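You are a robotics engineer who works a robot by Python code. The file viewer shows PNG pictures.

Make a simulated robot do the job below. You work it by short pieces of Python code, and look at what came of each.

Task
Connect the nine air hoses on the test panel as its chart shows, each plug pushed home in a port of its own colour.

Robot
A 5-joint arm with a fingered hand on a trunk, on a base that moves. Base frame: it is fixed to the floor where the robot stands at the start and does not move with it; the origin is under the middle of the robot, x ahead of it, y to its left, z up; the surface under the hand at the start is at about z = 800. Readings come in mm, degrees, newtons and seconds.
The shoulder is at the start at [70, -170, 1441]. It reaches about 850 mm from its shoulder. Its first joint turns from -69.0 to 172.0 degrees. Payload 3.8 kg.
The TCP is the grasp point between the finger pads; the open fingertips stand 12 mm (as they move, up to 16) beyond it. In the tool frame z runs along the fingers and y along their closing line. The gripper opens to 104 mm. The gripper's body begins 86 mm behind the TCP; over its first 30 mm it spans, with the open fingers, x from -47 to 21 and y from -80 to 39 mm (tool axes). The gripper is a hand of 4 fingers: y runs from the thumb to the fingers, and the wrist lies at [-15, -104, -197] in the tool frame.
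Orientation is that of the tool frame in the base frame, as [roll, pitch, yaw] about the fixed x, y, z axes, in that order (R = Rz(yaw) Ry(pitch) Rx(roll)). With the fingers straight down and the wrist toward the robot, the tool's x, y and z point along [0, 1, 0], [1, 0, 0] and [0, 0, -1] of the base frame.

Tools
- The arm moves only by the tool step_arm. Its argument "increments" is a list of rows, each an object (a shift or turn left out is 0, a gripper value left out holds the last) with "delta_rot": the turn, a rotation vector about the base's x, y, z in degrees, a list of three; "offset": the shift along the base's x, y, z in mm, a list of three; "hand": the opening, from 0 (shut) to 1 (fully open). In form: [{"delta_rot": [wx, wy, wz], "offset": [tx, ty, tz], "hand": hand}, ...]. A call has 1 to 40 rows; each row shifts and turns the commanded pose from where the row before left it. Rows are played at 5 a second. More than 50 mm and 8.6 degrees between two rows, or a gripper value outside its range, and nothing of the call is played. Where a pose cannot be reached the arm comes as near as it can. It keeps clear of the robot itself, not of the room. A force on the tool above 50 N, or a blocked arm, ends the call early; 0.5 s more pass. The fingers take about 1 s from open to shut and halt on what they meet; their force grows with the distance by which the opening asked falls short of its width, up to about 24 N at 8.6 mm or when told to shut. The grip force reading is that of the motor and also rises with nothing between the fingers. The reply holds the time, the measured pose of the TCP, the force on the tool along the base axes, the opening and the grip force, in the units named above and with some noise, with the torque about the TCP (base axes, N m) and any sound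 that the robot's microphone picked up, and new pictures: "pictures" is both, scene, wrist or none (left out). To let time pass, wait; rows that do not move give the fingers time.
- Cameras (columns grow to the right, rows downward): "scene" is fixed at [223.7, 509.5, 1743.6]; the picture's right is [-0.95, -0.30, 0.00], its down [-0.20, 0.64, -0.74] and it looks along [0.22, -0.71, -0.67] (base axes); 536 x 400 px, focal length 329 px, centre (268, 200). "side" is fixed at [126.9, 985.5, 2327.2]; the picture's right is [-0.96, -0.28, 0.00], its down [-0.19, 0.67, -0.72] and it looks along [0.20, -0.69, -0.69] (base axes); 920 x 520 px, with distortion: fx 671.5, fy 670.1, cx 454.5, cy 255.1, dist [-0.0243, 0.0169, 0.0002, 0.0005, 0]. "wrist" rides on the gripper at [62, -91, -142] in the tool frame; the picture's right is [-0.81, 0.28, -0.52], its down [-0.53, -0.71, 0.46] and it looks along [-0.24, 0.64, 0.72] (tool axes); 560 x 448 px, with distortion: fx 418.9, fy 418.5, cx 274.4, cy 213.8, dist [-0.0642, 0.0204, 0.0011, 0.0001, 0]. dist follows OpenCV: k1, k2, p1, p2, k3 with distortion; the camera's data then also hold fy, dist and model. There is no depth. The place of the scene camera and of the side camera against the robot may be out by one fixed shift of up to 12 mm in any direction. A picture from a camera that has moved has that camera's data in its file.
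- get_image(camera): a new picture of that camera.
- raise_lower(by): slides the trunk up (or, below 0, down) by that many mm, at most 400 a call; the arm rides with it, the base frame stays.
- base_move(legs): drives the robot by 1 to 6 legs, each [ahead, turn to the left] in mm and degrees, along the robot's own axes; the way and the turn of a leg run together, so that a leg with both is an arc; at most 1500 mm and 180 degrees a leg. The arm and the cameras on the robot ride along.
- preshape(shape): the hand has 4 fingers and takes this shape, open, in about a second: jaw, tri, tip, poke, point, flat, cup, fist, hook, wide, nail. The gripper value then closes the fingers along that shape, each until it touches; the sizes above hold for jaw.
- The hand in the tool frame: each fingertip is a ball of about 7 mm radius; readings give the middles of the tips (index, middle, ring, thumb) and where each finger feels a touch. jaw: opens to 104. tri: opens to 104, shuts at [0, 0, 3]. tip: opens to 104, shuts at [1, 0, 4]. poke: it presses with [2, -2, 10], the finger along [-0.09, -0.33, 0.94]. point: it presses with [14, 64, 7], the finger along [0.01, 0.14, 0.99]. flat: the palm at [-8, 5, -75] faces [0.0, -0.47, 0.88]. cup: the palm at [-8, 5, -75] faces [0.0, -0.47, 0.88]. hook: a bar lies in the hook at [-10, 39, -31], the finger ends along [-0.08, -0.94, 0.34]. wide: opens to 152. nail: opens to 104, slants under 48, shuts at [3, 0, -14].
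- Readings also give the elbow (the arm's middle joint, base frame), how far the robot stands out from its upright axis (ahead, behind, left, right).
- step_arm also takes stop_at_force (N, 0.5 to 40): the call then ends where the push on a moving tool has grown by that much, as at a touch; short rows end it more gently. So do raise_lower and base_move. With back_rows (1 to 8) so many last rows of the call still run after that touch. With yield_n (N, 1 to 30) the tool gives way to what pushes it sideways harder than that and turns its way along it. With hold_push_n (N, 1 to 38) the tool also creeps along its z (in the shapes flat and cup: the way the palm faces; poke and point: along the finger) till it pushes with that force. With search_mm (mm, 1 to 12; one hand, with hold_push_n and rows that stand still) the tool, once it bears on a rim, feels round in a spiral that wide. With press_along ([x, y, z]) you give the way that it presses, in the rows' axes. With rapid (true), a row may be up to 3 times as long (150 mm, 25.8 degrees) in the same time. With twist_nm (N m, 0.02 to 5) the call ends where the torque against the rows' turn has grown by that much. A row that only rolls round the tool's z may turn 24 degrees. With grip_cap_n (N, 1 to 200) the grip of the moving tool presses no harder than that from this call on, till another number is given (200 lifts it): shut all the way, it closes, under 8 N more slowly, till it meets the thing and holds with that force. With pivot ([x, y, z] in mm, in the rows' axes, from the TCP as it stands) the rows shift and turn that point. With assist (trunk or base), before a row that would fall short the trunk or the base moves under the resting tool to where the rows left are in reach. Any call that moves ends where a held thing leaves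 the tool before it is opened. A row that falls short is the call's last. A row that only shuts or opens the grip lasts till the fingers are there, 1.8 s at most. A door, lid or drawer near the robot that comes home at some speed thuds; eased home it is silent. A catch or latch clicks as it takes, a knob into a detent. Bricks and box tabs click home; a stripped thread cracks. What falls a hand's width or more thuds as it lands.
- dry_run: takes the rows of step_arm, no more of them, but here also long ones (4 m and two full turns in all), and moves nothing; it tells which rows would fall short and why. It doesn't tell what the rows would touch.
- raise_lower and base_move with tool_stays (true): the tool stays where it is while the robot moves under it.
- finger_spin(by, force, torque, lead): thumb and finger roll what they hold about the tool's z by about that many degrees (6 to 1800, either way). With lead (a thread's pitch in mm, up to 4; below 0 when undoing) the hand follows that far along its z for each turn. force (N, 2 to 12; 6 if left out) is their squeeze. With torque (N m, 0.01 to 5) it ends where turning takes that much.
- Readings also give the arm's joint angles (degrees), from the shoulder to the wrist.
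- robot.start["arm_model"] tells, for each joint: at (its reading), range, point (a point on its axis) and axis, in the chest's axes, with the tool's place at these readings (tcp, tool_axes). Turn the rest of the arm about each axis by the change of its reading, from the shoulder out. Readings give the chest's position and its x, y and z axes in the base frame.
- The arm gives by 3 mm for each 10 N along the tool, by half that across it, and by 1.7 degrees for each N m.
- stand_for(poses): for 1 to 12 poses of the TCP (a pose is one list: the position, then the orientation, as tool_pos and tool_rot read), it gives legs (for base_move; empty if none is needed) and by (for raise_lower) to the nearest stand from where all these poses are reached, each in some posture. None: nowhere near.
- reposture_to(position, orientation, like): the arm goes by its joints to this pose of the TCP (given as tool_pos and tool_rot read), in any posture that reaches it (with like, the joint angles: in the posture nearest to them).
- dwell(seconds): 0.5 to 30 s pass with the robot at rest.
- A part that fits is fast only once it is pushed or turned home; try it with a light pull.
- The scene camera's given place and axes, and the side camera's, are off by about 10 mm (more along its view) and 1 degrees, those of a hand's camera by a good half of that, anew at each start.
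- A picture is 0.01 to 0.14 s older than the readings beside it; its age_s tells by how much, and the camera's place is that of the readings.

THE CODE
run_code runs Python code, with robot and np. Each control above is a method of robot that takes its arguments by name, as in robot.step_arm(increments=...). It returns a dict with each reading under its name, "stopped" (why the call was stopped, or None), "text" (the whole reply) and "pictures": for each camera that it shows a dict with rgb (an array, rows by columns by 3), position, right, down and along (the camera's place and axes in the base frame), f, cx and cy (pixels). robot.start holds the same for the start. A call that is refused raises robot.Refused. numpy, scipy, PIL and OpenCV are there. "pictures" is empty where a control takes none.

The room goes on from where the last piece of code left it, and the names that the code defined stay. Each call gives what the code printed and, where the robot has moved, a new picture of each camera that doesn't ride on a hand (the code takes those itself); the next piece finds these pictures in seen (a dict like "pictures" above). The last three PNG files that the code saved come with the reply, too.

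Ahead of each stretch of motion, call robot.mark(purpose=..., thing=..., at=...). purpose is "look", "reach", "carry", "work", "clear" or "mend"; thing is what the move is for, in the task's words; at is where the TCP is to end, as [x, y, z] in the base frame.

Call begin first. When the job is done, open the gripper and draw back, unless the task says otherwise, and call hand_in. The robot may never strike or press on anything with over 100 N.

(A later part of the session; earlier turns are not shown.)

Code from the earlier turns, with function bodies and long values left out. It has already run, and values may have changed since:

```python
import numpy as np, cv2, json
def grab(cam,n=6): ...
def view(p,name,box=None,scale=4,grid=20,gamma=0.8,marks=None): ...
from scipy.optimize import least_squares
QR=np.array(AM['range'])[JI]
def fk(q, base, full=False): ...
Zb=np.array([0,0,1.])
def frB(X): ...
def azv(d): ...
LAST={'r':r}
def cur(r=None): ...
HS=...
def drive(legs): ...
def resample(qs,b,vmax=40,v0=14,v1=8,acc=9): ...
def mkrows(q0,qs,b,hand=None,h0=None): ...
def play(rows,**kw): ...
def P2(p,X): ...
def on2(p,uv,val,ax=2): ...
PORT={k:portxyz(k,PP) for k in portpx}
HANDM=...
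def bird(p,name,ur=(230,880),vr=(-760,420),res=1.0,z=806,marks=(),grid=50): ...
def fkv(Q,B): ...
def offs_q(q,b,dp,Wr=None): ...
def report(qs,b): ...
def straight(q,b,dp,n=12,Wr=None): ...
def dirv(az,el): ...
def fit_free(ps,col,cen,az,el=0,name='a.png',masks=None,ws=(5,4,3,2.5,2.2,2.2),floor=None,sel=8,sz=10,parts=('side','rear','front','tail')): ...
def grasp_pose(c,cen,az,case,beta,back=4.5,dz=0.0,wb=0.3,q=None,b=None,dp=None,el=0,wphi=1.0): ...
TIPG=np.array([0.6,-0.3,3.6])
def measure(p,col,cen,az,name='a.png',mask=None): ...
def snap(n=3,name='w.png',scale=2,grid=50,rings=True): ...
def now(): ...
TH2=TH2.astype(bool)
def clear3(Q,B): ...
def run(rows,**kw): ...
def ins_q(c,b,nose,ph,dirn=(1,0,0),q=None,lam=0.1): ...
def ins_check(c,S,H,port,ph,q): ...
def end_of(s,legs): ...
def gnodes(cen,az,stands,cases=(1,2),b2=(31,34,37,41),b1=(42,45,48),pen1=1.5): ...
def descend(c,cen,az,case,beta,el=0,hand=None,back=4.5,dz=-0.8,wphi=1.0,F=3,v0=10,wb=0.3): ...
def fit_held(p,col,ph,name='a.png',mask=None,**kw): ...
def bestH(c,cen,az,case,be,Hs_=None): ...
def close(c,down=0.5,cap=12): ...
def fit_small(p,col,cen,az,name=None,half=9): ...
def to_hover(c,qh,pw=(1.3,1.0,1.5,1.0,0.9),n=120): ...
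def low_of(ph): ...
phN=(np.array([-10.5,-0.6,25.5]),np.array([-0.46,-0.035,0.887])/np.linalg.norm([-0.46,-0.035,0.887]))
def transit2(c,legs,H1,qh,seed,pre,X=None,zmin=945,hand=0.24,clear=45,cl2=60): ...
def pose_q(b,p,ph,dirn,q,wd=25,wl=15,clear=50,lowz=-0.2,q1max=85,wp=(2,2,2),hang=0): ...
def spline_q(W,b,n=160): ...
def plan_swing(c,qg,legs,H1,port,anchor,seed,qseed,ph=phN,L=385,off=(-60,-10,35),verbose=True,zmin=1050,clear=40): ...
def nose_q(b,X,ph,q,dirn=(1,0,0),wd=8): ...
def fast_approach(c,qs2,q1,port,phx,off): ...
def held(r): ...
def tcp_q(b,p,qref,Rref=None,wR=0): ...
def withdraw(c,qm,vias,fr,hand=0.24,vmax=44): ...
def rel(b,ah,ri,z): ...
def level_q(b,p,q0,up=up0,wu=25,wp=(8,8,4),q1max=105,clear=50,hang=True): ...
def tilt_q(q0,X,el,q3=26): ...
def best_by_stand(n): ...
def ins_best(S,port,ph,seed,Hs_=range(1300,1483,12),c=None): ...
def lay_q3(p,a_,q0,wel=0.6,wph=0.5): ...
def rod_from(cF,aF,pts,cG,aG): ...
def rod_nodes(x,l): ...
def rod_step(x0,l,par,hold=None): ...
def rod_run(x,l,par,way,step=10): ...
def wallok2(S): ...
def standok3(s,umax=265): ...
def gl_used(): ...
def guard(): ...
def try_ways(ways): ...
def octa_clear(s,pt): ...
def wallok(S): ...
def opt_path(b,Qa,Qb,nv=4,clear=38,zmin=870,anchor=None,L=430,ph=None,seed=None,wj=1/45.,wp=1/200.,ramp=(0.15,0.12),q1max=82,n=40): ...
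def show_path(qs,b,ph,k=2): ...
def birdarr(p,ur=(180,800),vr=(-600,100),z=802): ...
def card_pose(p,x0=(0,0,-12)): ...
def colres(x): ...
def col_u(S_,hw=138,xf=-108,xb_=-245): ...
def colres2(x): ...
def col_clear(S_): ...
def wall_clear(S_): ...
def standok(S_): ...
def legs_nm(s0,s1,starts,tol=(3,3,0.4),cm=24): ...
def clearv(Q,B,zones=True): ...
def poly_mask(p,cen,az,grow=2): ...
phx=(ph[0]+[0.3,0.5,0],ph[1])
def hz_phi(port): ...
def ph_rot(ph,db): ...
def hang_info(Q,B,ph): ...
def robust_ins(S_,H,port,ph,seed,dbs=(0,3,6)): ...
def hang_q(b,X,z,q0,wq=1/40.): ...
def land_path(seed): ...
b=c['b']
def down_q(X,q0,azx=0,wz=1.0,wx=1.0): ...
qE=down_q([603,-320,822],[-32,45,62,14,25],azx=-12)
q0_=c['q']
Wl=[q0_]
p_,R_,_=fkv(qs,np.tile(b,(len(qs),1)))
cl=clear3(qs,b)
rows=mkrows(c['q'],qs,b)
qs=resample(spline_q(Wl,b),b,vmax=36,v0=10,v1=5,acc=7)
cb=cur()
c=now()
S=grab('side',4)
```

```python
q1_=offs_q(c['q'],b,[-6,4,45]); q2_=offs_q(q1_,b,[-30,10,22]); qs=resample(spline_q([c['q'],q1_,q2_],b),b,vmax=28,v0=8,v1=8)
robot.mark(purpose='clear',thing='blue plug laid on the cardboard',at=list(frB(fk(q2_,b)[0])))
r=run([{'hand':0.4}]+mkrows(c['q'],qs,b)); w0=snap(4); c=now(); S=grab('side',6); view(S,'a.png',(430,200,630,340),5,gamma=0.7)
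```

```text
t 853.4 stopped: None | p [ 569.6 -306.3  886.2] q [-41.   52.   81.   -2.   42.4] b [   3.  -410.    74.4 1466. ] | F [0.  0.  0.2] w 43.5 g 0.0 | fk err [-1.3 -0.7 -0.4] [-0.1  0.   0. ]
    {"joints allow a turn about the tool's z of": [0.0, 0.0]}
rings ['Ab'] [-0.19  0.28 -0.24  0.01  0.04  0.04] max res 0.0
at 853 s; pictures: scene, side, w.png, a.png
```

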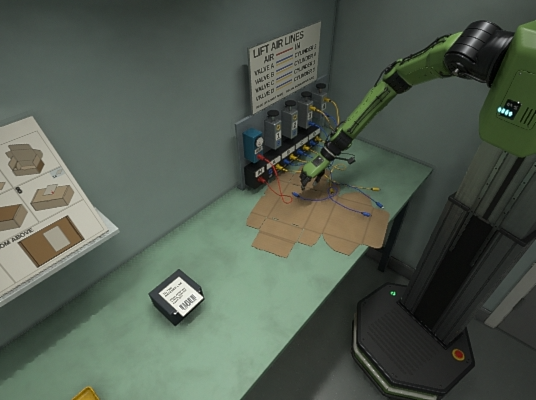

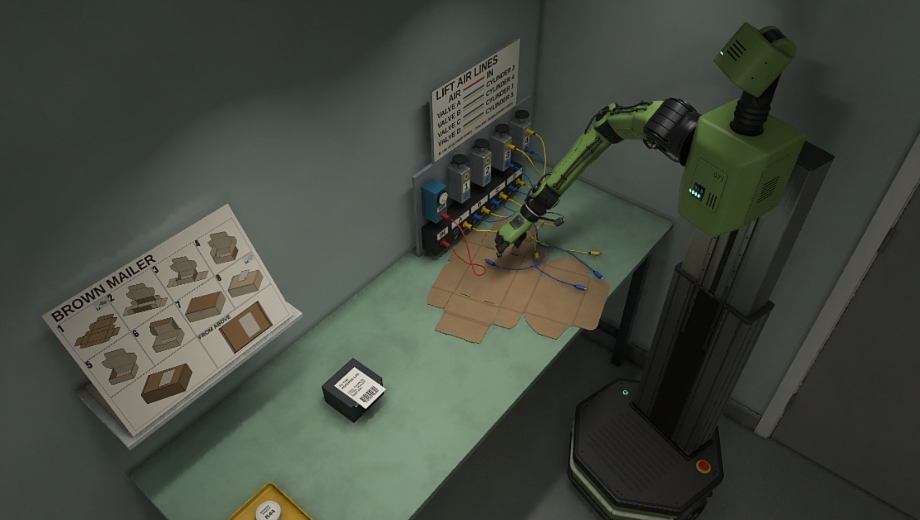

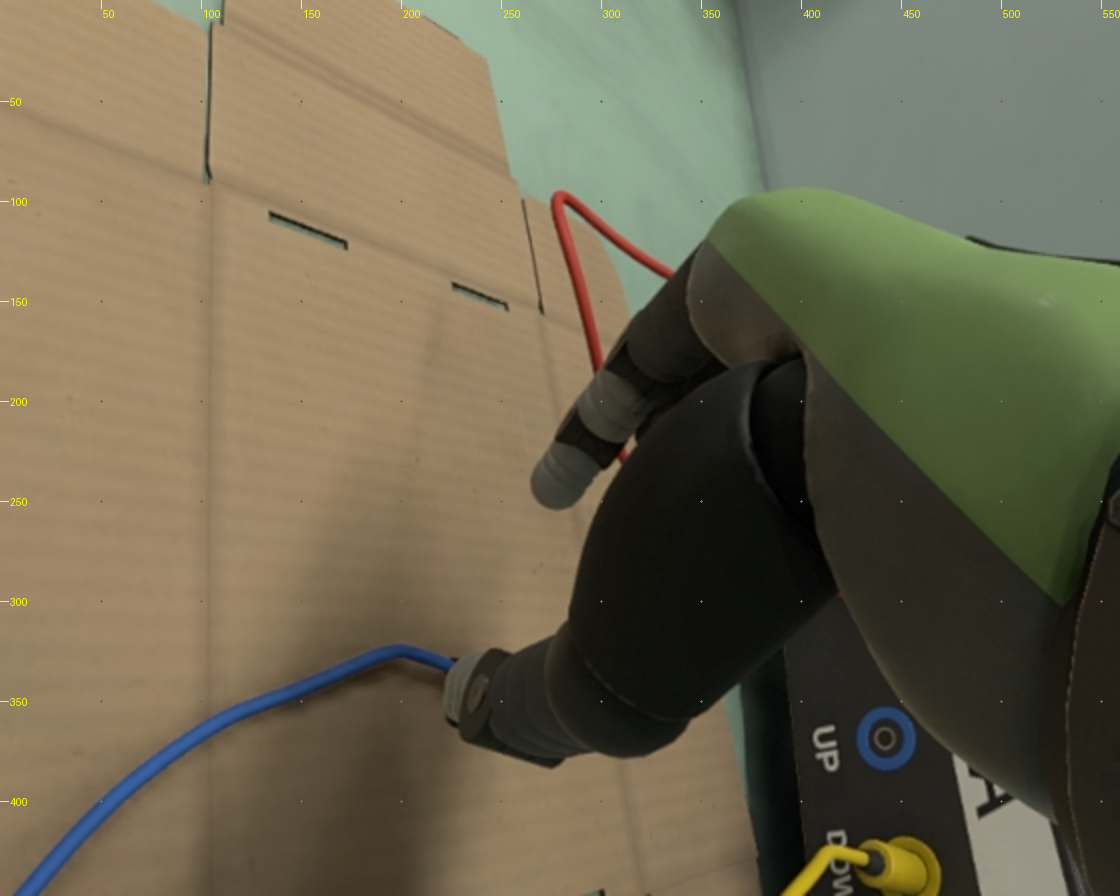

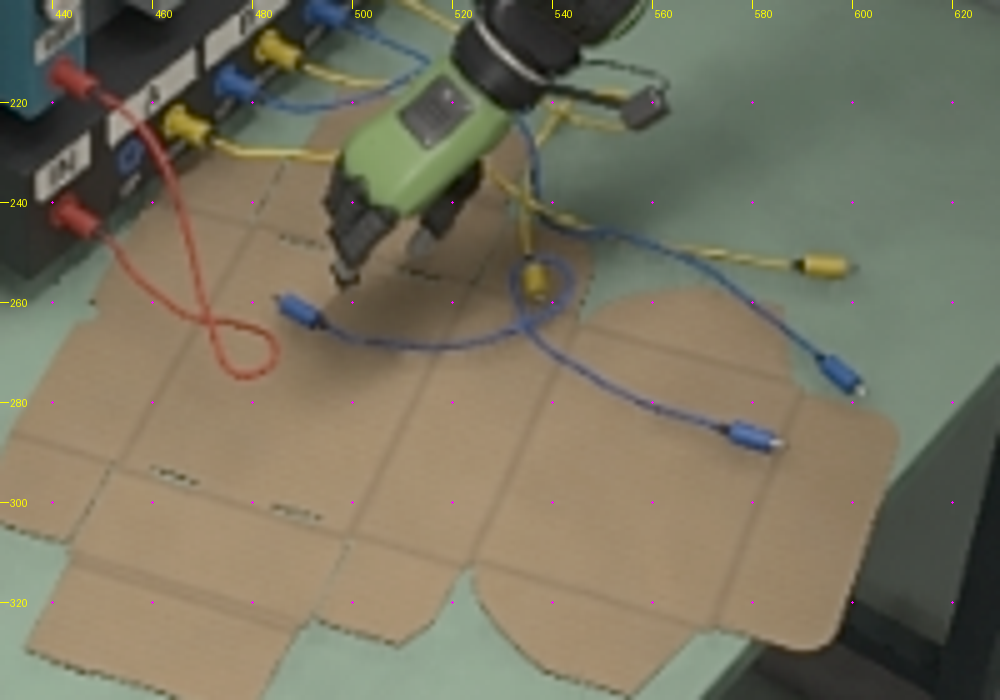

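```python
C=grab('scene',8); S=grab('side',8)
X=on2(S,(489,261.3),809.5); cR,aR=fit_small(S,'b',X,0); cR2,aR2=fit_small(C,'b',cR,aR)
X=on2(S,(580,287),809.5); cFr,aFr=fit_small(S,'b',X,-170); fit_small(C,'b',cFr,aFr)
print(on2(w0,[(226,331),(200,325),(150,343),(100,365),(50,405),(10,447)],805.).round())
view(S,'a.png',(515,235,565,280),18,grid=5,gamma=0.6); view(C,'b.png',(312,175,352,211),22,grid=5,gamma=0.6)
bird(S,'c.png',ur=(230,800),vr=(-660,-120),res=0.6)
```

```text
small fit [ 629.  -300.4   -0.4] 6.038
small fit [ 629.  -301.1    1.6] 5.489
small fit [ 343.4 -390.1 -165.9] 5.585
small fit [ 343.1 -390.1 -167.2] 2.925
[[ 612. -296.  805.]
 [ 592. -299.  805.]
 [ 562. -318.  805.]
 [ 539. -336.  805.]
 [ 522. -358.  805.]
 [ 512. -376.  805.]]
at 853 s; pictures: a.png, b.png, c.png
```

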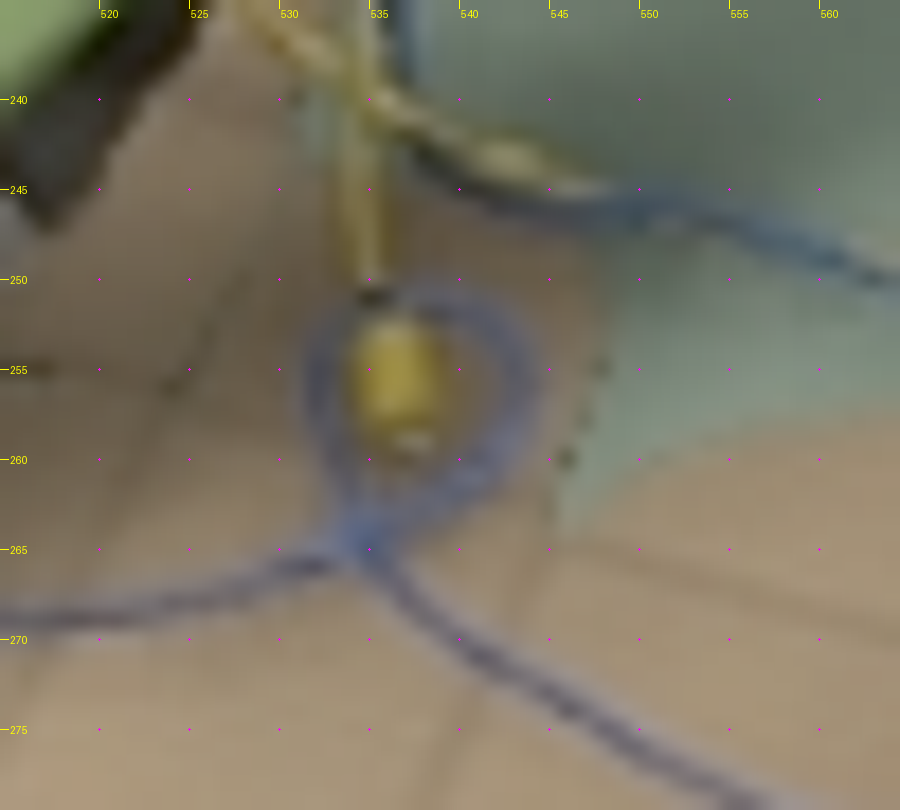

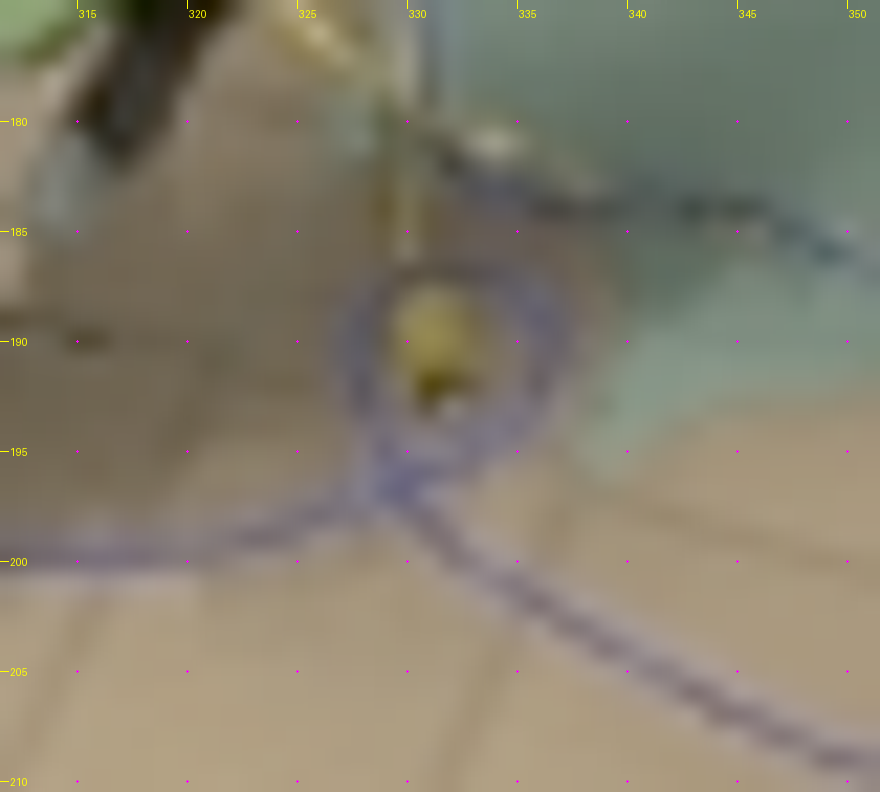

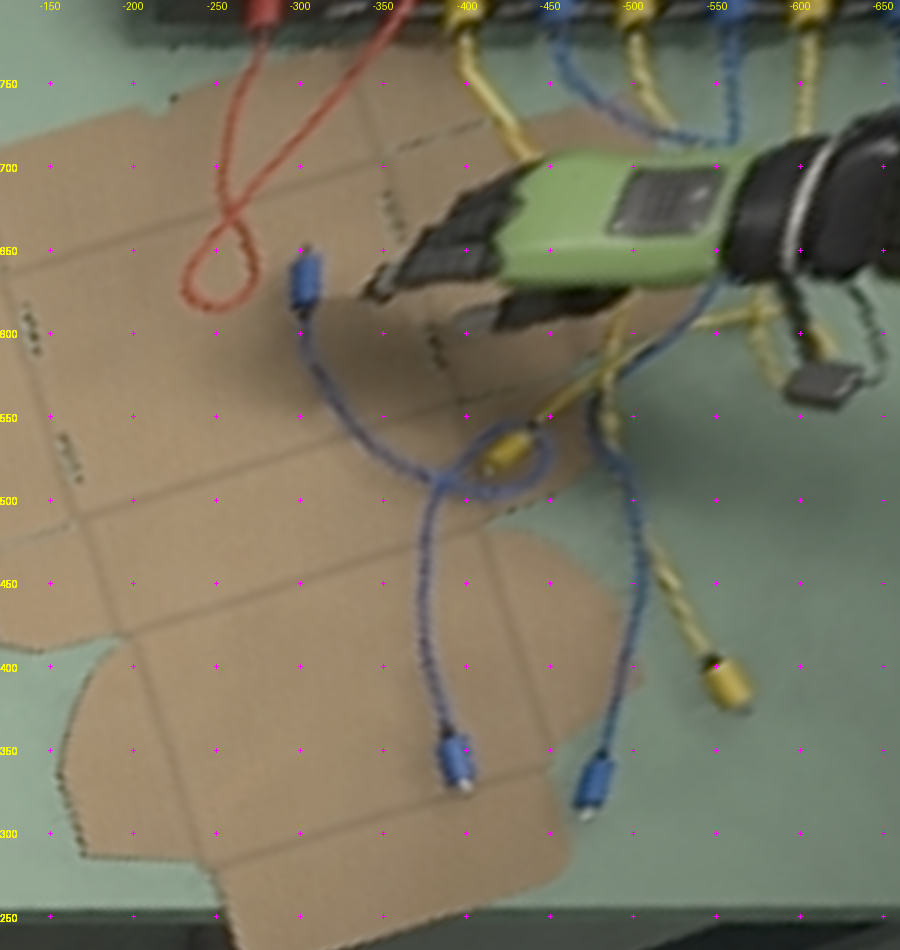

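```python
cR=(cR+cR2)/2; aR=0.6
st9=np.array([(u,v,ps) for u in range(60,261,10) for v in range(-260,1,10) for ps in np.arange(15,61,2.5)],float); st9=st9[standok(st9)]
nR=gnodes(cR,aR,st9,cases=(2,),b2=(30,)); print(len(nR['S']))
for v_ in range(-260,1,30):
    m_=(nR['S'][:,1]>=v_)&(nR['S'][:,1]<v_+30)
    if m_.any():
        j=np.argmin(np.where(m_,nR['cs'],99)); print(nR['S'][j],nR['H'][j],nR['Q'][j].round(),nR['cs'][j].round(2),nR['hf'][j].round(),nR['hz'][j].round(),col_clear(nR['S'][j]).round())
        for H in sorted({1325,nR['H'][j],1460}): print('      Ab',H,robust_ins(nR['S'][j],H,'Ab',phx,[-35,57,105,-25,-36] if H<1400 else [-15,22,85,-28,-85],dbs=(1,5)).round(1).tolist())
```

```text
4095
[ 180. -260.   40.] 1444.0 [-29.  16.  75.  21. -55.] 0.31 17.0 38.0 25.0
      Ab 1325 [[23.9, 14.6, 0.9, 10.8, 110.0], [14.8, 5.3, 0.1, 7.1, 107.8]]
      Ab 1444.0 [[22.9, 31.4, 0.1, 15.0, 87.8], [28.8, 35.2, 0.0, 9.7, 89.2]]
      Ab 1460 [[23.2, 31.0, 0.1, 15.1, 83.5], [28.4, 34.5, 0.0, 9.8, 85.1]]
[ 170. -230.   40.] 1452.0 [-29.  19.  70.  26. -52.] 0.38 17.0 38.0 27.0
      Ab 1325 [[33.9, 20.7, 0.9, 14.3, 109.6], [21.7, 12.2, 0.0, 11.0, 107.8]]
      Ab 1452.0 [[26.3, 35.3, 0.0, 12.7, 84.8], [32.4, 39.1, 0.0, 9.9, 86.1]]
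      Ab 1460 [[26.5, 35.1, 0.0, 12.8, 82.6], [32.2, 38.7, 0.0, 9.8, 84.0]]
[ 170. -200.   40.] 1460.0 [-29.  21.  64.  31. -51.] 0.44 17.0 37.0 19.0
      Ab 1325 [[42.3, 29.7, 2.8, 15.5, 111.0], [30.6, 21.1, 0.0, 14.7, 109.5]]
      Ab 1460.0 [[26.6, 36.8, 0.1, 11.9, 82.5], [33.7, 41.1, 0.0, 8.1, 84.0]]
[ 170.  -170.    37.5] 1436.0 [-33.  25.  71.  29. -48.] 0.7 17.0 38.0 17.0
      Ab 1325 [[41.9, 28.3, 1.0, 15.8, 109.1], [30.5, 20.6, 0.0, 15.0, 107.7]]
      Ab 1436.0 [[34.1, 43.6, 0.0, 8.8, 88.4], [40.2, 46.7, 0.0, 1.4, 89.3]]
      Ab 1460 [[34.5, 42.7, 0.0, 9.4, 82.1], [39.2, 45.3, 0.0, 3.0, 83.2]]
[ 160.  -140.    37.5] 1436.0 [-33.  28.  66.  33. -45.] 1.14 16.0 37.0 24.0
      Ab 1325 [[47.5, 34.0, 1.3, 13.5, 107.4], [36.5, 26.7, 0.0, 11.8, 106.2]]
      Ab 1436.0 [[37.7, 47.7, 0.0, 4.5, 86.2], [44.1, 50.7, 0.0, -3.0, 86.9]]
      Ab 1460 [[38.1, 46.6, 0.0, 5.6, 79.8], [43.0, 49.2, 0.0, -1.4, 80.8]]
[ 170.  -110.    37.5] 1452.0 [-31.  28.  57.  41. -45.] 1.51 17.0 38.0 20.0
      Ab 1325 [[55.8, 46.7, 4.7, 5.5, 109.8], [48.2, 37.6, 0.0, 9.8, 108.8]]
      Ab 1452.0 [[33.7, 46.0, 0.1, 6.2, 82.2], [42.0, 50.2, 0.0, -2.5, 83.6]]
      Ab 1460 [[34.3, 46.0, 0.1, 6.3, 80.0], [41.9, 49.8, 0.0, -2.0, 81.5]]
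[200. -80.  35.] 1436.0 [-36.  30.  62.  42. -45.] 1.75 16.0 37.0 26.0
      Ab 1325 [[58.6, 59.8, 5.3, -7.5, 113.8], [58.1, 46.6, 4.1, 1.6, 113.0]]
      Ab 1436.0 [[36.0, 41.0, 1.4, 9.8, 87.6], [37.5, 49.1, 0.1, -1.4, 90.4]]
      Ab 1460 [[30.2, 43.8, 0.1, 8.5, 82.1], [39.1, 48.5, 0.0, -0.7, 84.3]]
[210.  -50.   32.5] 1420.0 [-39.  33.  64.  44. -43.] 2.19 16.0 37.0 22.0
      Ab 1325 [[60.9, 60.6, 7.0, -8.9, 113.5], [54.6, 50.3, 5.6, -2.5, 112.8]]
      Ab 1420.0 [[35.0, 43.1, 1.7, 9.0, 90.9], [38.3, 52.2, 1.0, -4.5, 93.8]]
      Ab 1460 [[36.0, 47.9, 0.1, 4.2, 82.0], [42.9, 51.3, 0.0, -3.6, 83.9]]
[220. -20.  30.] 1412.0 [-40.  35.  63.  47. -42.] 2.6 17.0 38.0 18.0
      Ab 1325 [[63.2, 61.9, 8.2, -11.0, 112.8], [58.1, 54.7, 7.8, -6.4, 112.3]]
      Ab 1412.0 [[39.4, 46.4, 2.5, 5.4, 92.2], [40.5, 55.0, 1.3, -6.8, 94.9]]
      Ab 1460 [[41.5, 51.7, 0.0, 0.4, 81.4], [46.5, 54.1, 0.0, -6.1, 83.1]]
at 853 s; pictures: none, as the robot has not moved
```

```python
cand=[(d,t) for d in np.arange(180,281,10.) for t in np.arange(-44,-29,1.)]; stx=np.array([end_of(c['b'][:3],[l]) for l in cand]); ok=standok(stx); stx=stx[ok]; cand=[l for l,k_ in zip(cand,ok) if k_]
n=gnodes(cR,aR,stx,cases=(2,),b2=(30,)); idx=[int(np.argmin(abs(stx-s).sum(1))) for s in n['S']]; tot=n['cs']+abs(n['H']-1462)/60
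for j in np.argsort(tot)[:8]: print(cand[idx[j]],n['S'][j].round(),n['H'][j],n['Q'][j].round(),n['cs'][j].round(2),robust_ins(n['S'][j],n['H'][j],'Ab',phx,[-15,22,85,-28,-85],dbs=(1,5)).round(1).tolist())
```

```text
(np.float64(190.0), np.float64(-31.0)) [ 100. -249.   43.] 1460.0 [-20.  22.  59.  27. -48.] 0.42 [[36.8, 43.3, 0.0, 9.1, 70.7], [40.4, 45.4, 0.0, 2.9, 70.9]]
(np.float64(200.0), np.float64(-31.0)) [ 105. -241.   43.] 1460.0 [-21.  23.  60.  27. -48.] 0.44 [[36.2, 43.3, 0.0, 9.2, 71.9], [40.4, 45.6, 0.0, 2.6, 72.2]]
(np.float64(220.0), np.float64(-32.0)) [ 117. -225.   42.] 1460.0 [-23.  23.  60.  29. -48.] 0.45 [[36.0, 43.4, 0.0, 9.1, 74.2], [40.4, 45.8, 0.0, 2.4, 74.6]]
(np.float64(240.0), np.float64(-33.0)) [ 129. -209.   41.] 1460.0 [-24.  23.  60.  30. -48.] 0.47 [[35.5, 43.3, 0.0, 9.1, 76.2], [40.2, 45.9, 0.0, 2.3, 76.9]]
(np.float64(180.0), np.float64(-30.0)) [  94. -257.   44.] 1468.0 [-18.  22.  55.  28. -48.] 0.43 [[35.9, 42.7, 0.0, 9.4, 67.0], [39.8, 44.8, 0.0, 3.5, 67.2]]
(np.float64(210.0), np.float64(-31.0)) [ 110. -232.   43.] 1468.0 [-21.  22.  56.  30. -48.] 0.45 [[35.2, 42.7, 0.0, 9.4, 70.7], [39.7, 45.3, 0.0, 3.0, 71.2]]
(np.float64(250.0), np.float64(-33.0)) [ 134. -201.   41.] 1460.0 [-25.  23.  60.  31. -48.] 0.53 [[34.4, 43.0, 0.0, 9.3, 77.1], [39.8, 46.0, 0.0, 2.2, 77.9]]
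(np.float64(230.0), np.float64(-32.0)) [ 122. -217.   42.] 1468.0 [-22.  23.  57.  32. -48.] 0.47 [[34.8, 42.7, 0.0, 9.4, 72.8], [39.6, 45.4, 0.0, 2.9, 73.5]]
at 853 s; pictures: none, as the robot has not moved
```

```python
sR=np.array([166,-245,40.]); legs=legs_nm(c['b'],sR,[[(60,-30),(170,-4)]]); b1=np.r_[end_of(c['b'][:3],legs),c['b'][3]]
cc=dict(c); cc['q']=np.array([-29,19,70,26,-52.]); cc['b']=b1; print(bestH(cc,cR,aR,2,30.3)); qg,i=grasp_pose(cc,cR,aR,2,30.3); qh=offs_q(qg,b1,azv(aR)*-6+[0,0,30]); print(qg.round(),i,robust_ins(b1,1455,'Ab',phx,[-15,22,85,-28,-85],dbs=(1,5)).round(1).tolist())
pre=straight(c['q'],c['b'],(-15,3,10))
rows,qm=transit2(c,legs,c['b'][3],qh,[-35,22,90,15,-52],pre,X=cR,zmin=895,hand=None,cl2=50,clear=40); print(len(rows))
```

```text
3.8 [(42.6, -29.83), (191.4, -4.61)] [ 165.9 -244.9   40. ] col 35.0 wall 147.0
(np.float64(0.45000000000000073), np.float64(1442.0), {'e': 0.0, 'beta': 30.2, 'phi': -0.0, 'yaw': 0.0}, array([-28.,  18.,  72.,  23., -53.]))
[-24.  16.  61.  30. -56.] {'e': 0.0, 'beta': 28.4, 'phi': -0.1, 'yaw': 0.7} [[27.2, 35.1, 0.0, 12.8, 83.3], [32.2, 38.2, 0.0, 9.8, 84.5]]
mid [-41.  32.  88.  25. -49.] clear 50.0 154.0 hand [ 426. -224.  919.] [ 484. -422.  919.] [ 620. -330.  919.] seen [ 87. 201. 216.]
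rows 16 env [ 57  59  61  64  63  62  63  66  72  77  85  89  93  96  99 100] self 154.0
  path [[567, -305, 889], [546, -299, 898], [526, -287, 897], [506, -272, 898], [485, -257, 901], [461, -242, 906], [439, -231, 913], [428, -225, 918]] [ 426. -224.  919.]
every row is in reach
16
at 853 s; pictures: scene, side
```

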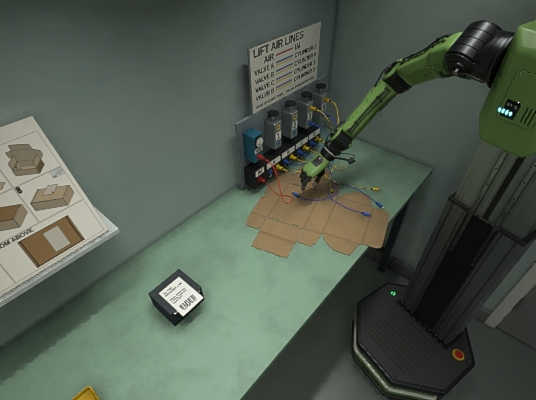

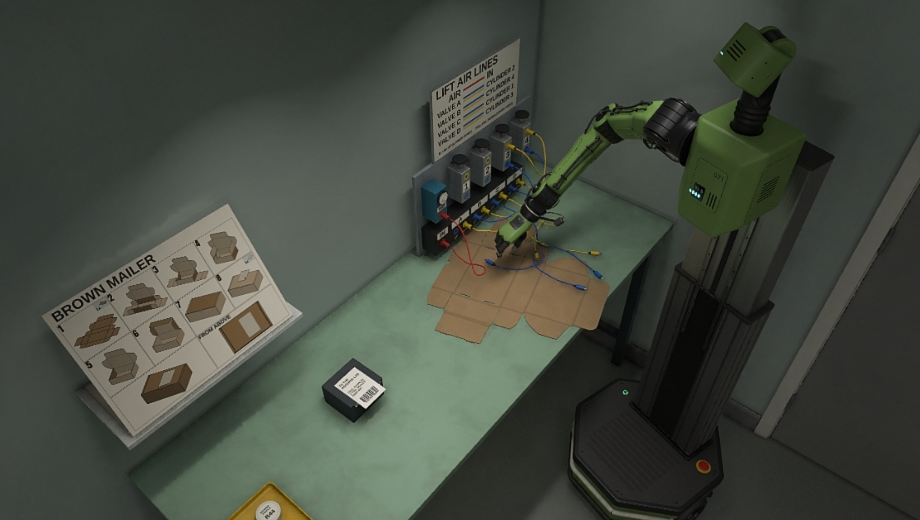

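```python
for k,row in enumerate(rows): row['hand']=float(0.4+(0.22-0.4)*min(1,(k+1)/10))
robot.mark(purpose='reach',thing='blue plug for valve A UP',at=list(frB(cR)))
r=run(rows); assert r['stopped'] is None
r=drive(legs); assert r['stopped'] is None
w0=snap(5); c=now(); m=measure(w0,'b',cR,aR,mask=HANDM); print(m); print(bestH(c,m[0],m[1],2,31.2))
```

```text
t 857.1 stopped: None | p [ 424.3 -221.3  918.8] q [-41.   32.1  88.   25.  -49.2] b [   2.9 -410.    74.4 1466. ] | F [-0.5 -0.6  0.7] w 20.6 g 0.0 | fk err [-0.6  1.  -0.1] [ 0.1 -0.1 -0. ]
    {"joints allow a turn about the tool's z of": [0.0, 0.0]}
t 860.2 stopped: None | p [ 615.9 -331.6  921.3] q [-41.2  32.3  88.2  24.8 -48.9] b [ 161.5 -248.8   40.  1466.7] | F [ 0.2 -0.2  0. ] w 20.6 g 0.0 | fk err [0.6 1.5 1.6] [ 0.2 -0.3  0.1]
rings ['IN', 'AIR', 'Ab', 'Ay'] [-0.01  0.66  0.04  0.04 -0.02  0.03] max res 0.3
bench fit [ 629.2 -298.7   -1.3   -0.1] n 90 rms 0.47 {'front': 0.29, 'tside': 0.19, 'junc': -0.32, 'tbase': -0.44, 'side': 0.02, 'rear': -0.26}
(array([ 629.211, -298.674,  809.5  ]), np.float64(-1.2656361565767078))
(np.float64(0.1), np.float64(1460.7), {'e': 0.0, 'beta': 31.2, 'phi': 0.0, 'yaw': -0.0}, array([-25.,  17.,  66.,  24., -53.]))
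at 860 s; pictures: scene, side, w.png, a.png
```

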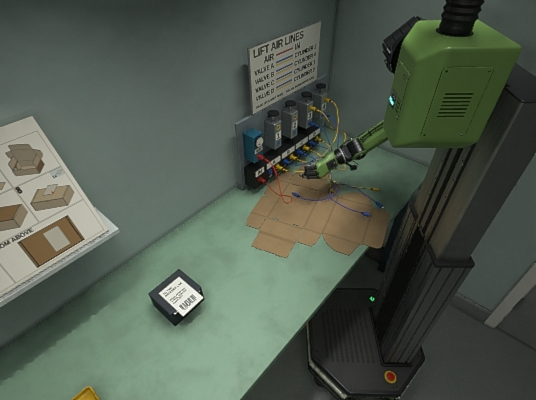

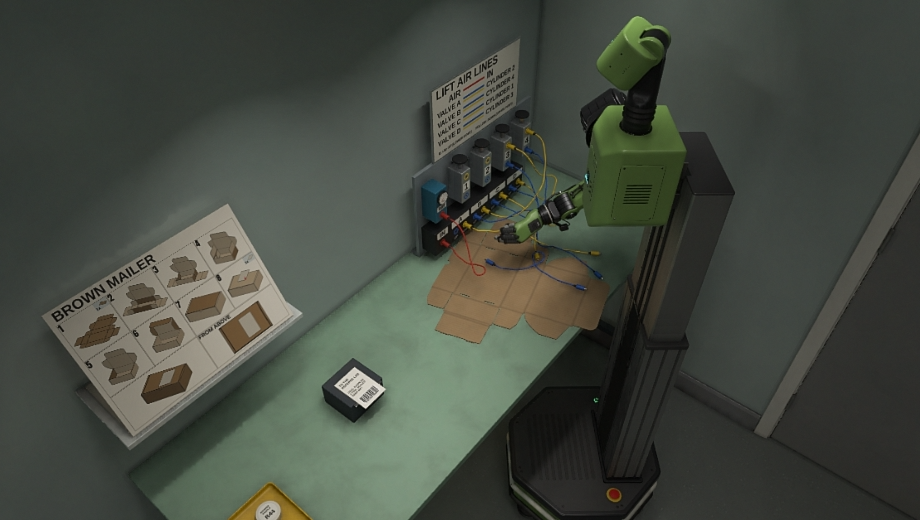

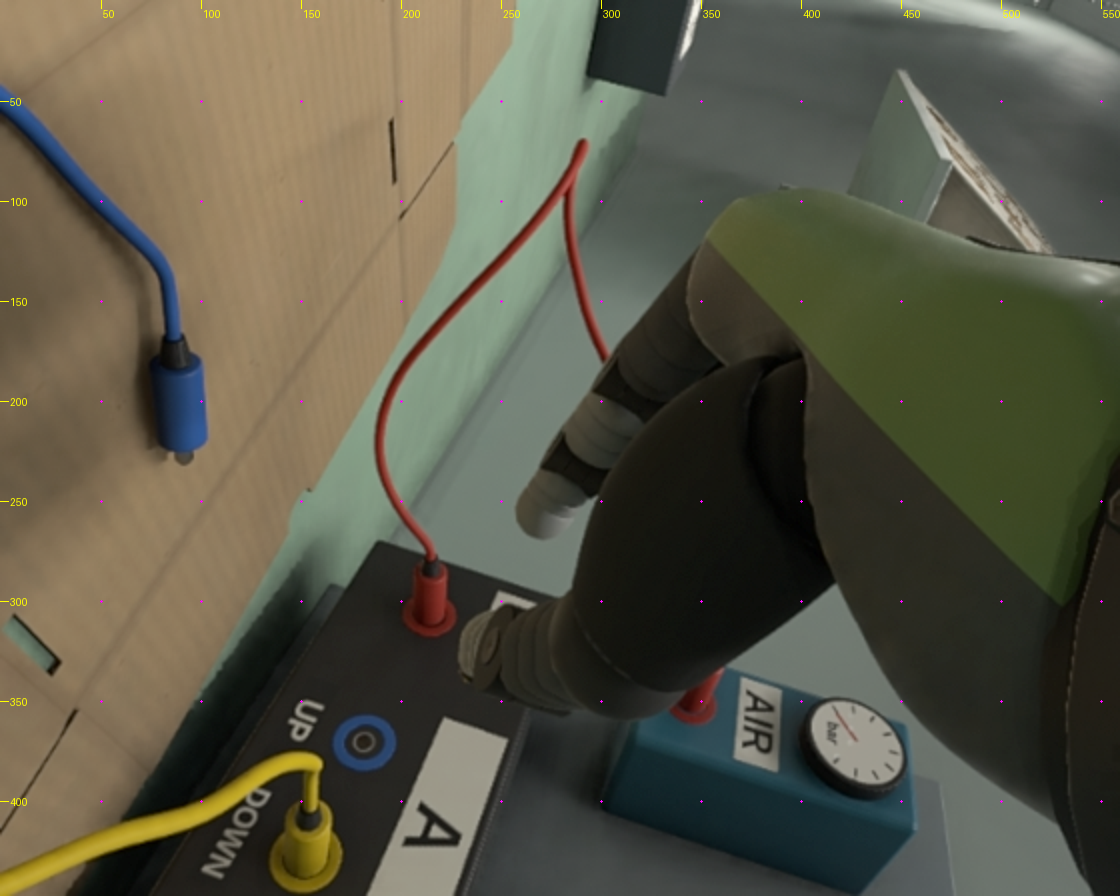

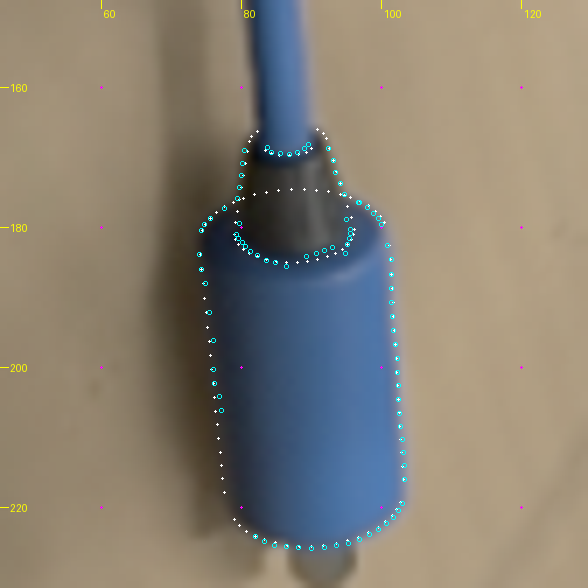

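```python
cen,az=m; qg,i=grasp_pose(c,cen,az,2,31); qh=offs_q(qg,c['b'],azv(az)*-6+[0,0,28]); qs=resample(to_hover(c,qh,pw=(1,1,1,1,1)),c['b'],vmax=36,v0=10,v1=6); report(qs,c['b'])
r=run(mkrows(c['q'],qs,c['b'],0.21)); w=snap(5,name=None); c=now()
ff=fit_free([w0,w],'b',cen,az,masks=[HANDM,HANDM],ws=(4,3,2.5,2.2,2.2),floor=802.5,sel=2); cen,az=ff[0].copy(),ff[1]; cen[2]=min(cen[2],809.8)
qg,i=grasp_pose(c,cen,az,2,31,dz=-1.2); p_,R_=fk(qg,c['b']); print(i,(p_+R_@np.array(HS[12][:3])).round(),(p_+R_@np.array(HS[13][:3])).round())
```

```text
rows 6 env [43 31 24 32 24 19] self 79.0
  path [[617, -332, 912], [620, -330, 897], [620, -321, 873], [619, -311, 855], [617, -303, 844], [616, -300, 840]] [ 616. -300.  840.]
t 861.9 stopped: None | p [ 617.9 -296.4  840.2] q [-28.9  18.3  74.7  19.7 -52.2] b [ 163.7 -246.6   40.  1466.8] | F [0.3 0.3 0.6] w 20.4 g 0.0 | fk err [-0.2  1.1  0.1] [0.1 0.  0.1]
    {"joints allow a turn about the tool's z of": [0.0, 0.0]}
rings ['Ab'] [-0.12  0.42 -0.52 -0.02  0.06  0.05] max res 0.0
free fit [ 628.5 -299.7  810.4   -1.6    1.1   -0.1] n [89, 78] rms 0.56
{'e': 0.0, 'beta': 31.5, 'phi': 0.0, 'yaw': -0.1} [ 450. -401.  842.] [ 460. -393.  841.]
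at 862 s; pictures: scene, side, a.png
```

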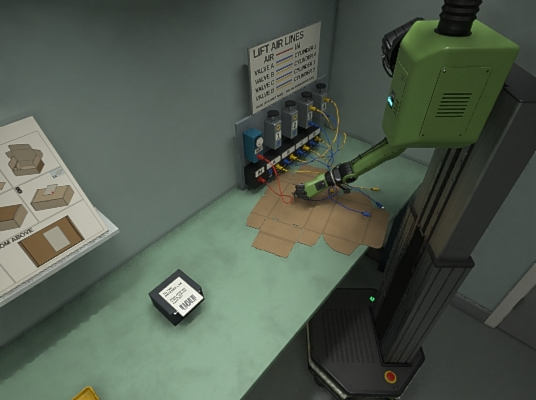

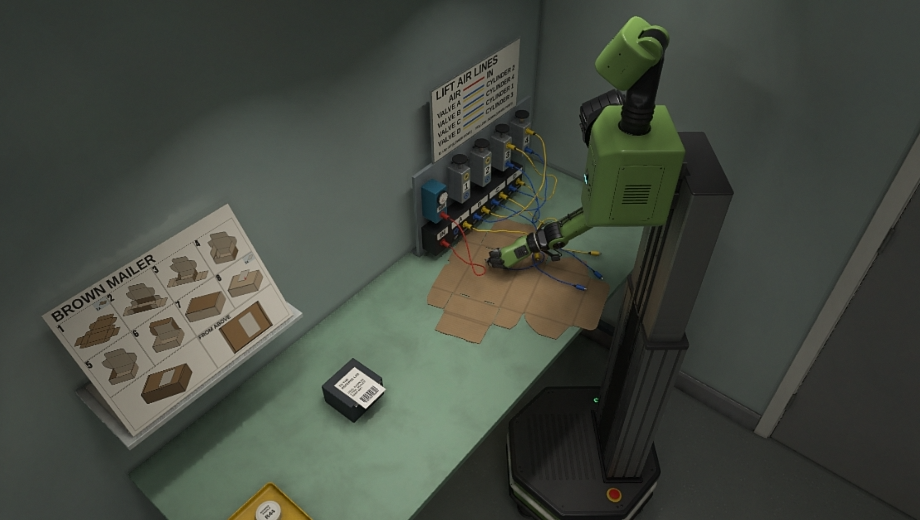

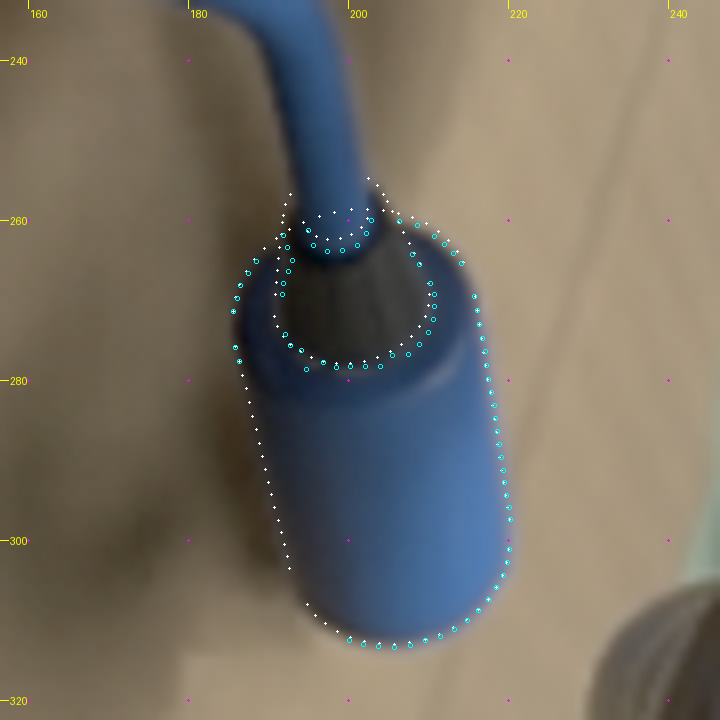

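```python
c,w=descend(c,cen,az,2,30.6,hand=0.205,back=4.5,dz=-1.3,F=3.0)
f3=fit_free([w],'b',cen,az,masks=[TH2],ws=(3,2.5,2.2),sel=2,sz=5)
dT_=c['Rt'].T@dirv(f3[1],f3[2]); pT=c['Rt'].T@(f3[0]-c['pt']); print('y',pT[1].round(1),'ahead',((pT-TIPG)@dT_).round(1),'low',round(low_of((pT,dT_)),1))
```

```text
{'e': 0.0, 'beta': 31.3, 'phi': 0.0, 'yaw': -0.2} [12.0, 36.0, 123.0, 70.0]
t 864.1 stopped: stopped in row 6: the force on the tool changed by as much as was asked; the commanded pose now lies on the row's line, as far along as the tool got | p [ 621.7 -300.1  811.4] q [-24.2  16.4  64.5  25.2 -53.4] b [ 163.8 -246.5   40.  1466.7] | F [-0.  -1.2  0.5] w 24.0 g 0.2 | fk err [-0.2 -0.3 -1.1] [ 0.2 -0.  -0.1]
    {'touch': [None, None, None, [3.8, -20.9, 10.8]], "joints allow a turn about the tool's z of": [0.0, 0.0], 'stopped in row 6': "the force on the tool changed by as much as was asked; the commanded pose now lies on the row's line, as far along as the tool got"}
rings ['Ab'] [-0.09  0.29  0.02 -0.   -0.    0.04] max res 0.0
free fit [ 623.5 -301.8  810.8    2.    -1.    -0.2] n [47] rms 0.62
y -2.4 ahead -0.6 low -1.9
at 864 s; pictures: scene, side, a.png
```

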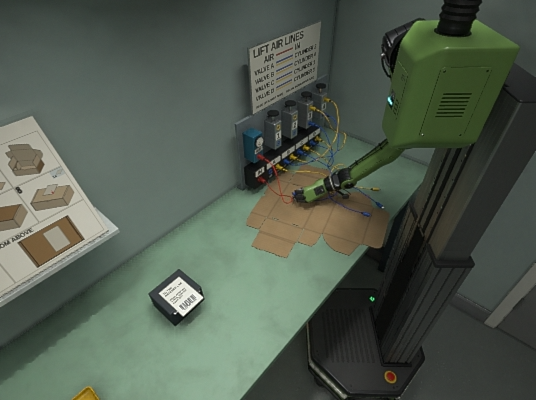

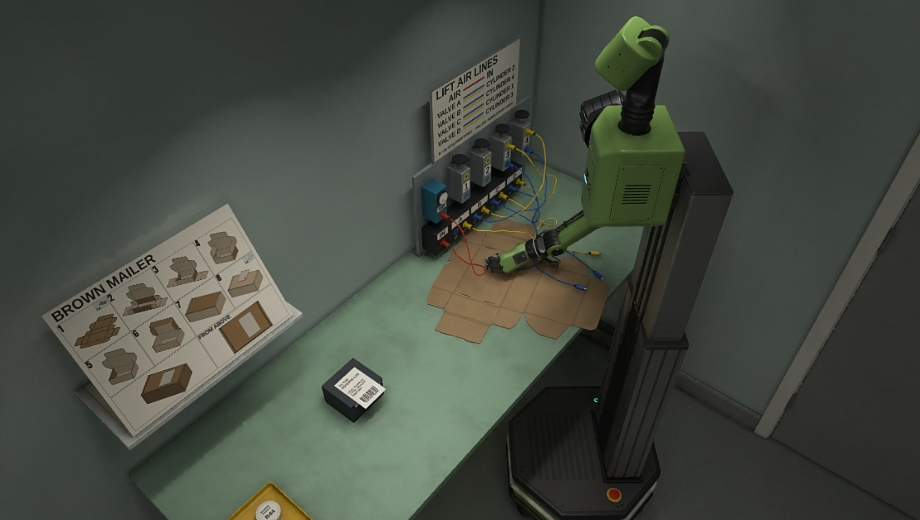

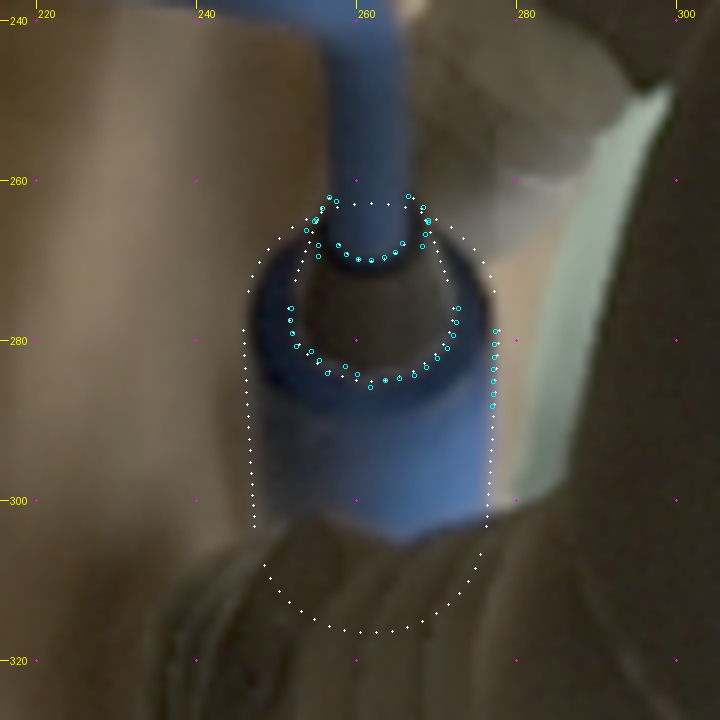

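```python
c,w=close(c,down=-0.45,cap=12); r=LAST['r']; yg=(r['fingertips'][0][1]+r['fingertips'][3][1])/2
ph=fit_held(w,'b',phN,ygrip=yg); print(ph,low_of(ph)); print(P2(w,c['pt']+c['Rt']@(ph[0]-35.2*ph[1])))
```

```text
t 865.8 stopped: None | p [ 622.2 -300.5  811.9] q [-24.4  16.5  64.8  25.1 -53.3] b [ 163.8 -246.4   40.  1466.8] | F [0.3 0.3 0.1] w 12.0 g 12.2 | fk err [ 0.6 -0.3 -1.5] [ 0.   0.1 -0.2]
    {'mean force': [0.15, 0.26, -0.17], 'touch': [[1.3, 5.9, 2.9], None, None, [-0.1, -8.5, 2.9]], "joints allow a turn about the tool's z of": [0.0, 0.0]}
   tips [0.7, 10.1, 3.2] [-0.3, -12.9, 2.2]
rings ['Ab'] [-0.14  0.47  0.01 -0.   -0.    0.06] max res 0.0
held n 53 rms 0.57 dr -0.2 | ahead 3.4 low -0.8 y -1.4 beta -30.6 yaw -1.5 nose [-13.   -2.1  25.3]
(array([-13.027,  -2.084,  25.293]), array([-0.51 , -0.027,  0.86 ])) -0.6676282780623459
[260.192 276.379]
at 866 s; pictures: scene, side, a.png
```

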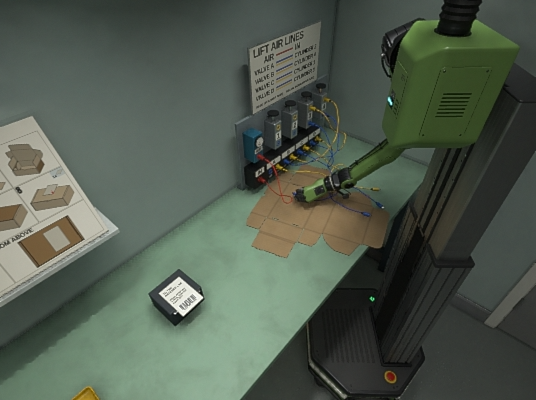

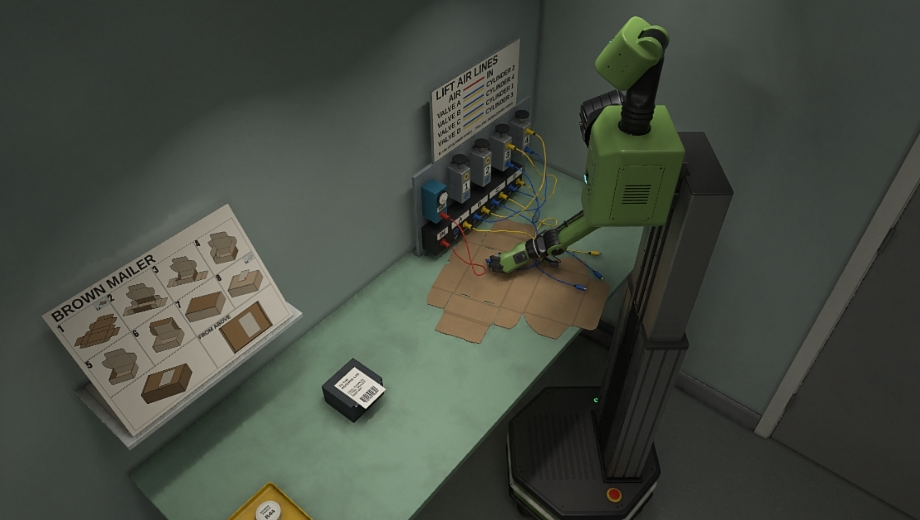

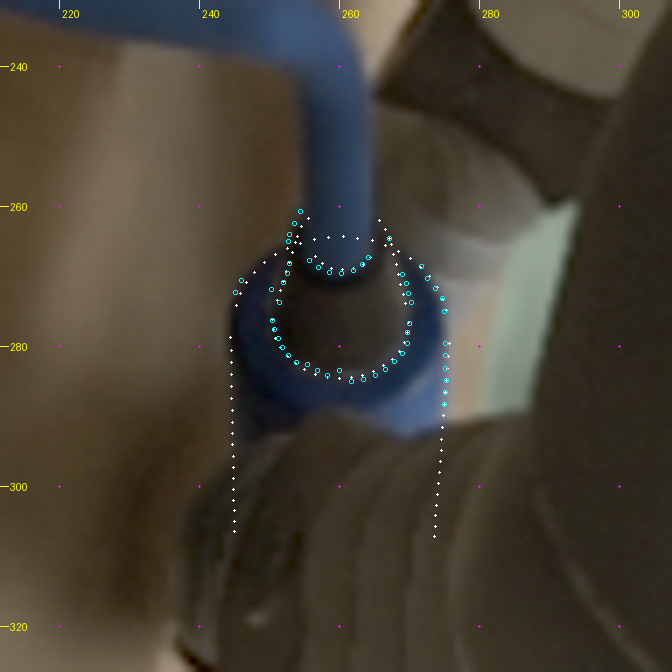

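```python
b=c['b']; phx=(ph[0]+[0,1.2,0],ph[1]); ins_check(c,b,b[3],'Ab',phx,[-15,22,85,-28,-85])
qI,_=ins_q(c,b,PORT['Ab'],phx,q=[-15,22,85,-28,-85]); q1,_=ins_q(c,b,PORT['Ab']+[-24,0,2],phx,q=qI); q2,_=ins_q(c,b,PORT['Ab']+[-48,-8,22],phx,q=q1,lam=0.5)
qa=offs_q(c['q'],b,[-4,-3,22]); Wq=[c['q'],qa]; q=qa
for X,el in(((595,-345,930),0),((570,-390,1040),10),((580,-385,1120),15),((650,-340,1060),8),((690,-315,970),0)):
    q=pose_q(b,np.array(X,float),phx,dirv(5,el),q,lowz=-1,clear=35,wp=(5,5,4),wd=6); Wq.append(q)
Wq+=[q2,q1]; qs=resample(spline_q(Wq,b),b,vmax=40,v0=7,v1=5); print(len(qs)); show_path(qs,b,phx); print(clearv(qs,b)[1].min()); print(hang_info(qs,b,phx)[1][::2].round())
```

```text
1466.8 [-21.  23.  86. -18. -67.] [-15.  23.  83. -24. -73.] [-12.  23.  80. -26. -75.] e 0.03 0.01 phi 26.9 35.6 dir [ 0.2 -0.2] [ 0.2 -0.2] [-0.  0.] clear [25.0, 12.0, 125.0, 129.0]
[-41.  33.  78.  48. -31.] [ 595. -345.  930.] hang [ 502. -364.  930.] nose [0.98 0.2  0.  ] low [-0.05  0.35 -0.94] [65.] [156.]
[-32.  36.  52. 106. -18.] [ 570. -390. 1039.] hang [ 489. -428. 1007.] nose [0.85 0.4  0.34] low [-0.11  0.8  -0.59] [64.] [172.]
[-36.  47.  63. 110. -23.] [ 580. -384. 1119.] hang [ 519. -436. 1068.] nose [0.65 0.54 0.54] low [-0.14  0.8  -0.59] [41.] [221.]
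[-32.  45.  68.  83. -22.] [ 649. -339. 1059.] hang [ 571. -383. 1027.] nose [0.82 0.46 0.33] low [-0.03  0.65 -0.76] [34.] [214.]
[-24.  34.  62.  64. -12.] [ 690. -315.  970.] hang [ 597. -334.  968.] nose [0.98 0.2  0.02] low [-0.09  0.64 -0.76] [35.] [168.]
37
[[ -25   17   66   24  -53  621 -299  816   -3   -1  -10   17   35  128]
 [ -30   20   75   22  -50  617 -308  844   -1   -1  -10   46   48  152]
 [ -38   28   79   35  -38  606 -334  898    6    0  -10   83   66  159]
 [ -41   34   76   52  -29  592 -348  938   13    0   -9   97   72  154]
 [ -40   35   68   70  -22  583 -361  965   17    3   -8   95   77  142]
 [ -36   34   59   88  -18  576 -375  992   20    9   -7   89   82  128]
 [ -32   36   52  104  -17  570 -388 1034   25   19   -6   95   66  111]
 [ -34   42   57  112  -20  573 -395 1091   34   29   -6  133   49   90]
 [ -36   49   68  101  -25  601 -363 1112   40   30   -7  135   30   71]
 [ -33   46   68   85  -23  641 -341 1069   32   22   -7  120   32   71]
 [ -29   41   64   76  -16  669 -334 1023   22   12   -8  101   28   75]
 [ -24   35   61   66  -11  688 -317  975   13    2   -8   91   36   81]
 [ -24   32   67   48  -17  702 -300  938    5   -2   -8   81   44   92]
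 [ -25   30   74   30  -27  708 -292  916    0   -2   -9   75   37  108]
 [ -26   29   82   13  -37  705 -292  904   -2   -2  -10   77   27  127]
 [ -27   28   89   -2  -48  699 -295  899   -2   -1  -10   83   25  148]
 [ -27   27   94  -17  -59  691 -301  899    0   -1   -9   90   22  167]
 [ -22   24   91  -22  -67  705 -299  885    1   -1   -9   73   16  160]
 [ -20   23   86  -20  -68  716 -295  876    0    0   -9   64   12  150]]
70.49207989652555
[78. 79. 78. 77. 72. 65. 56. 49. 50. 57. 64. 72. 77. 79. 79. 77. 75. 73. 73.]
at 866 s; pictures: none, as the robot has not moved
```

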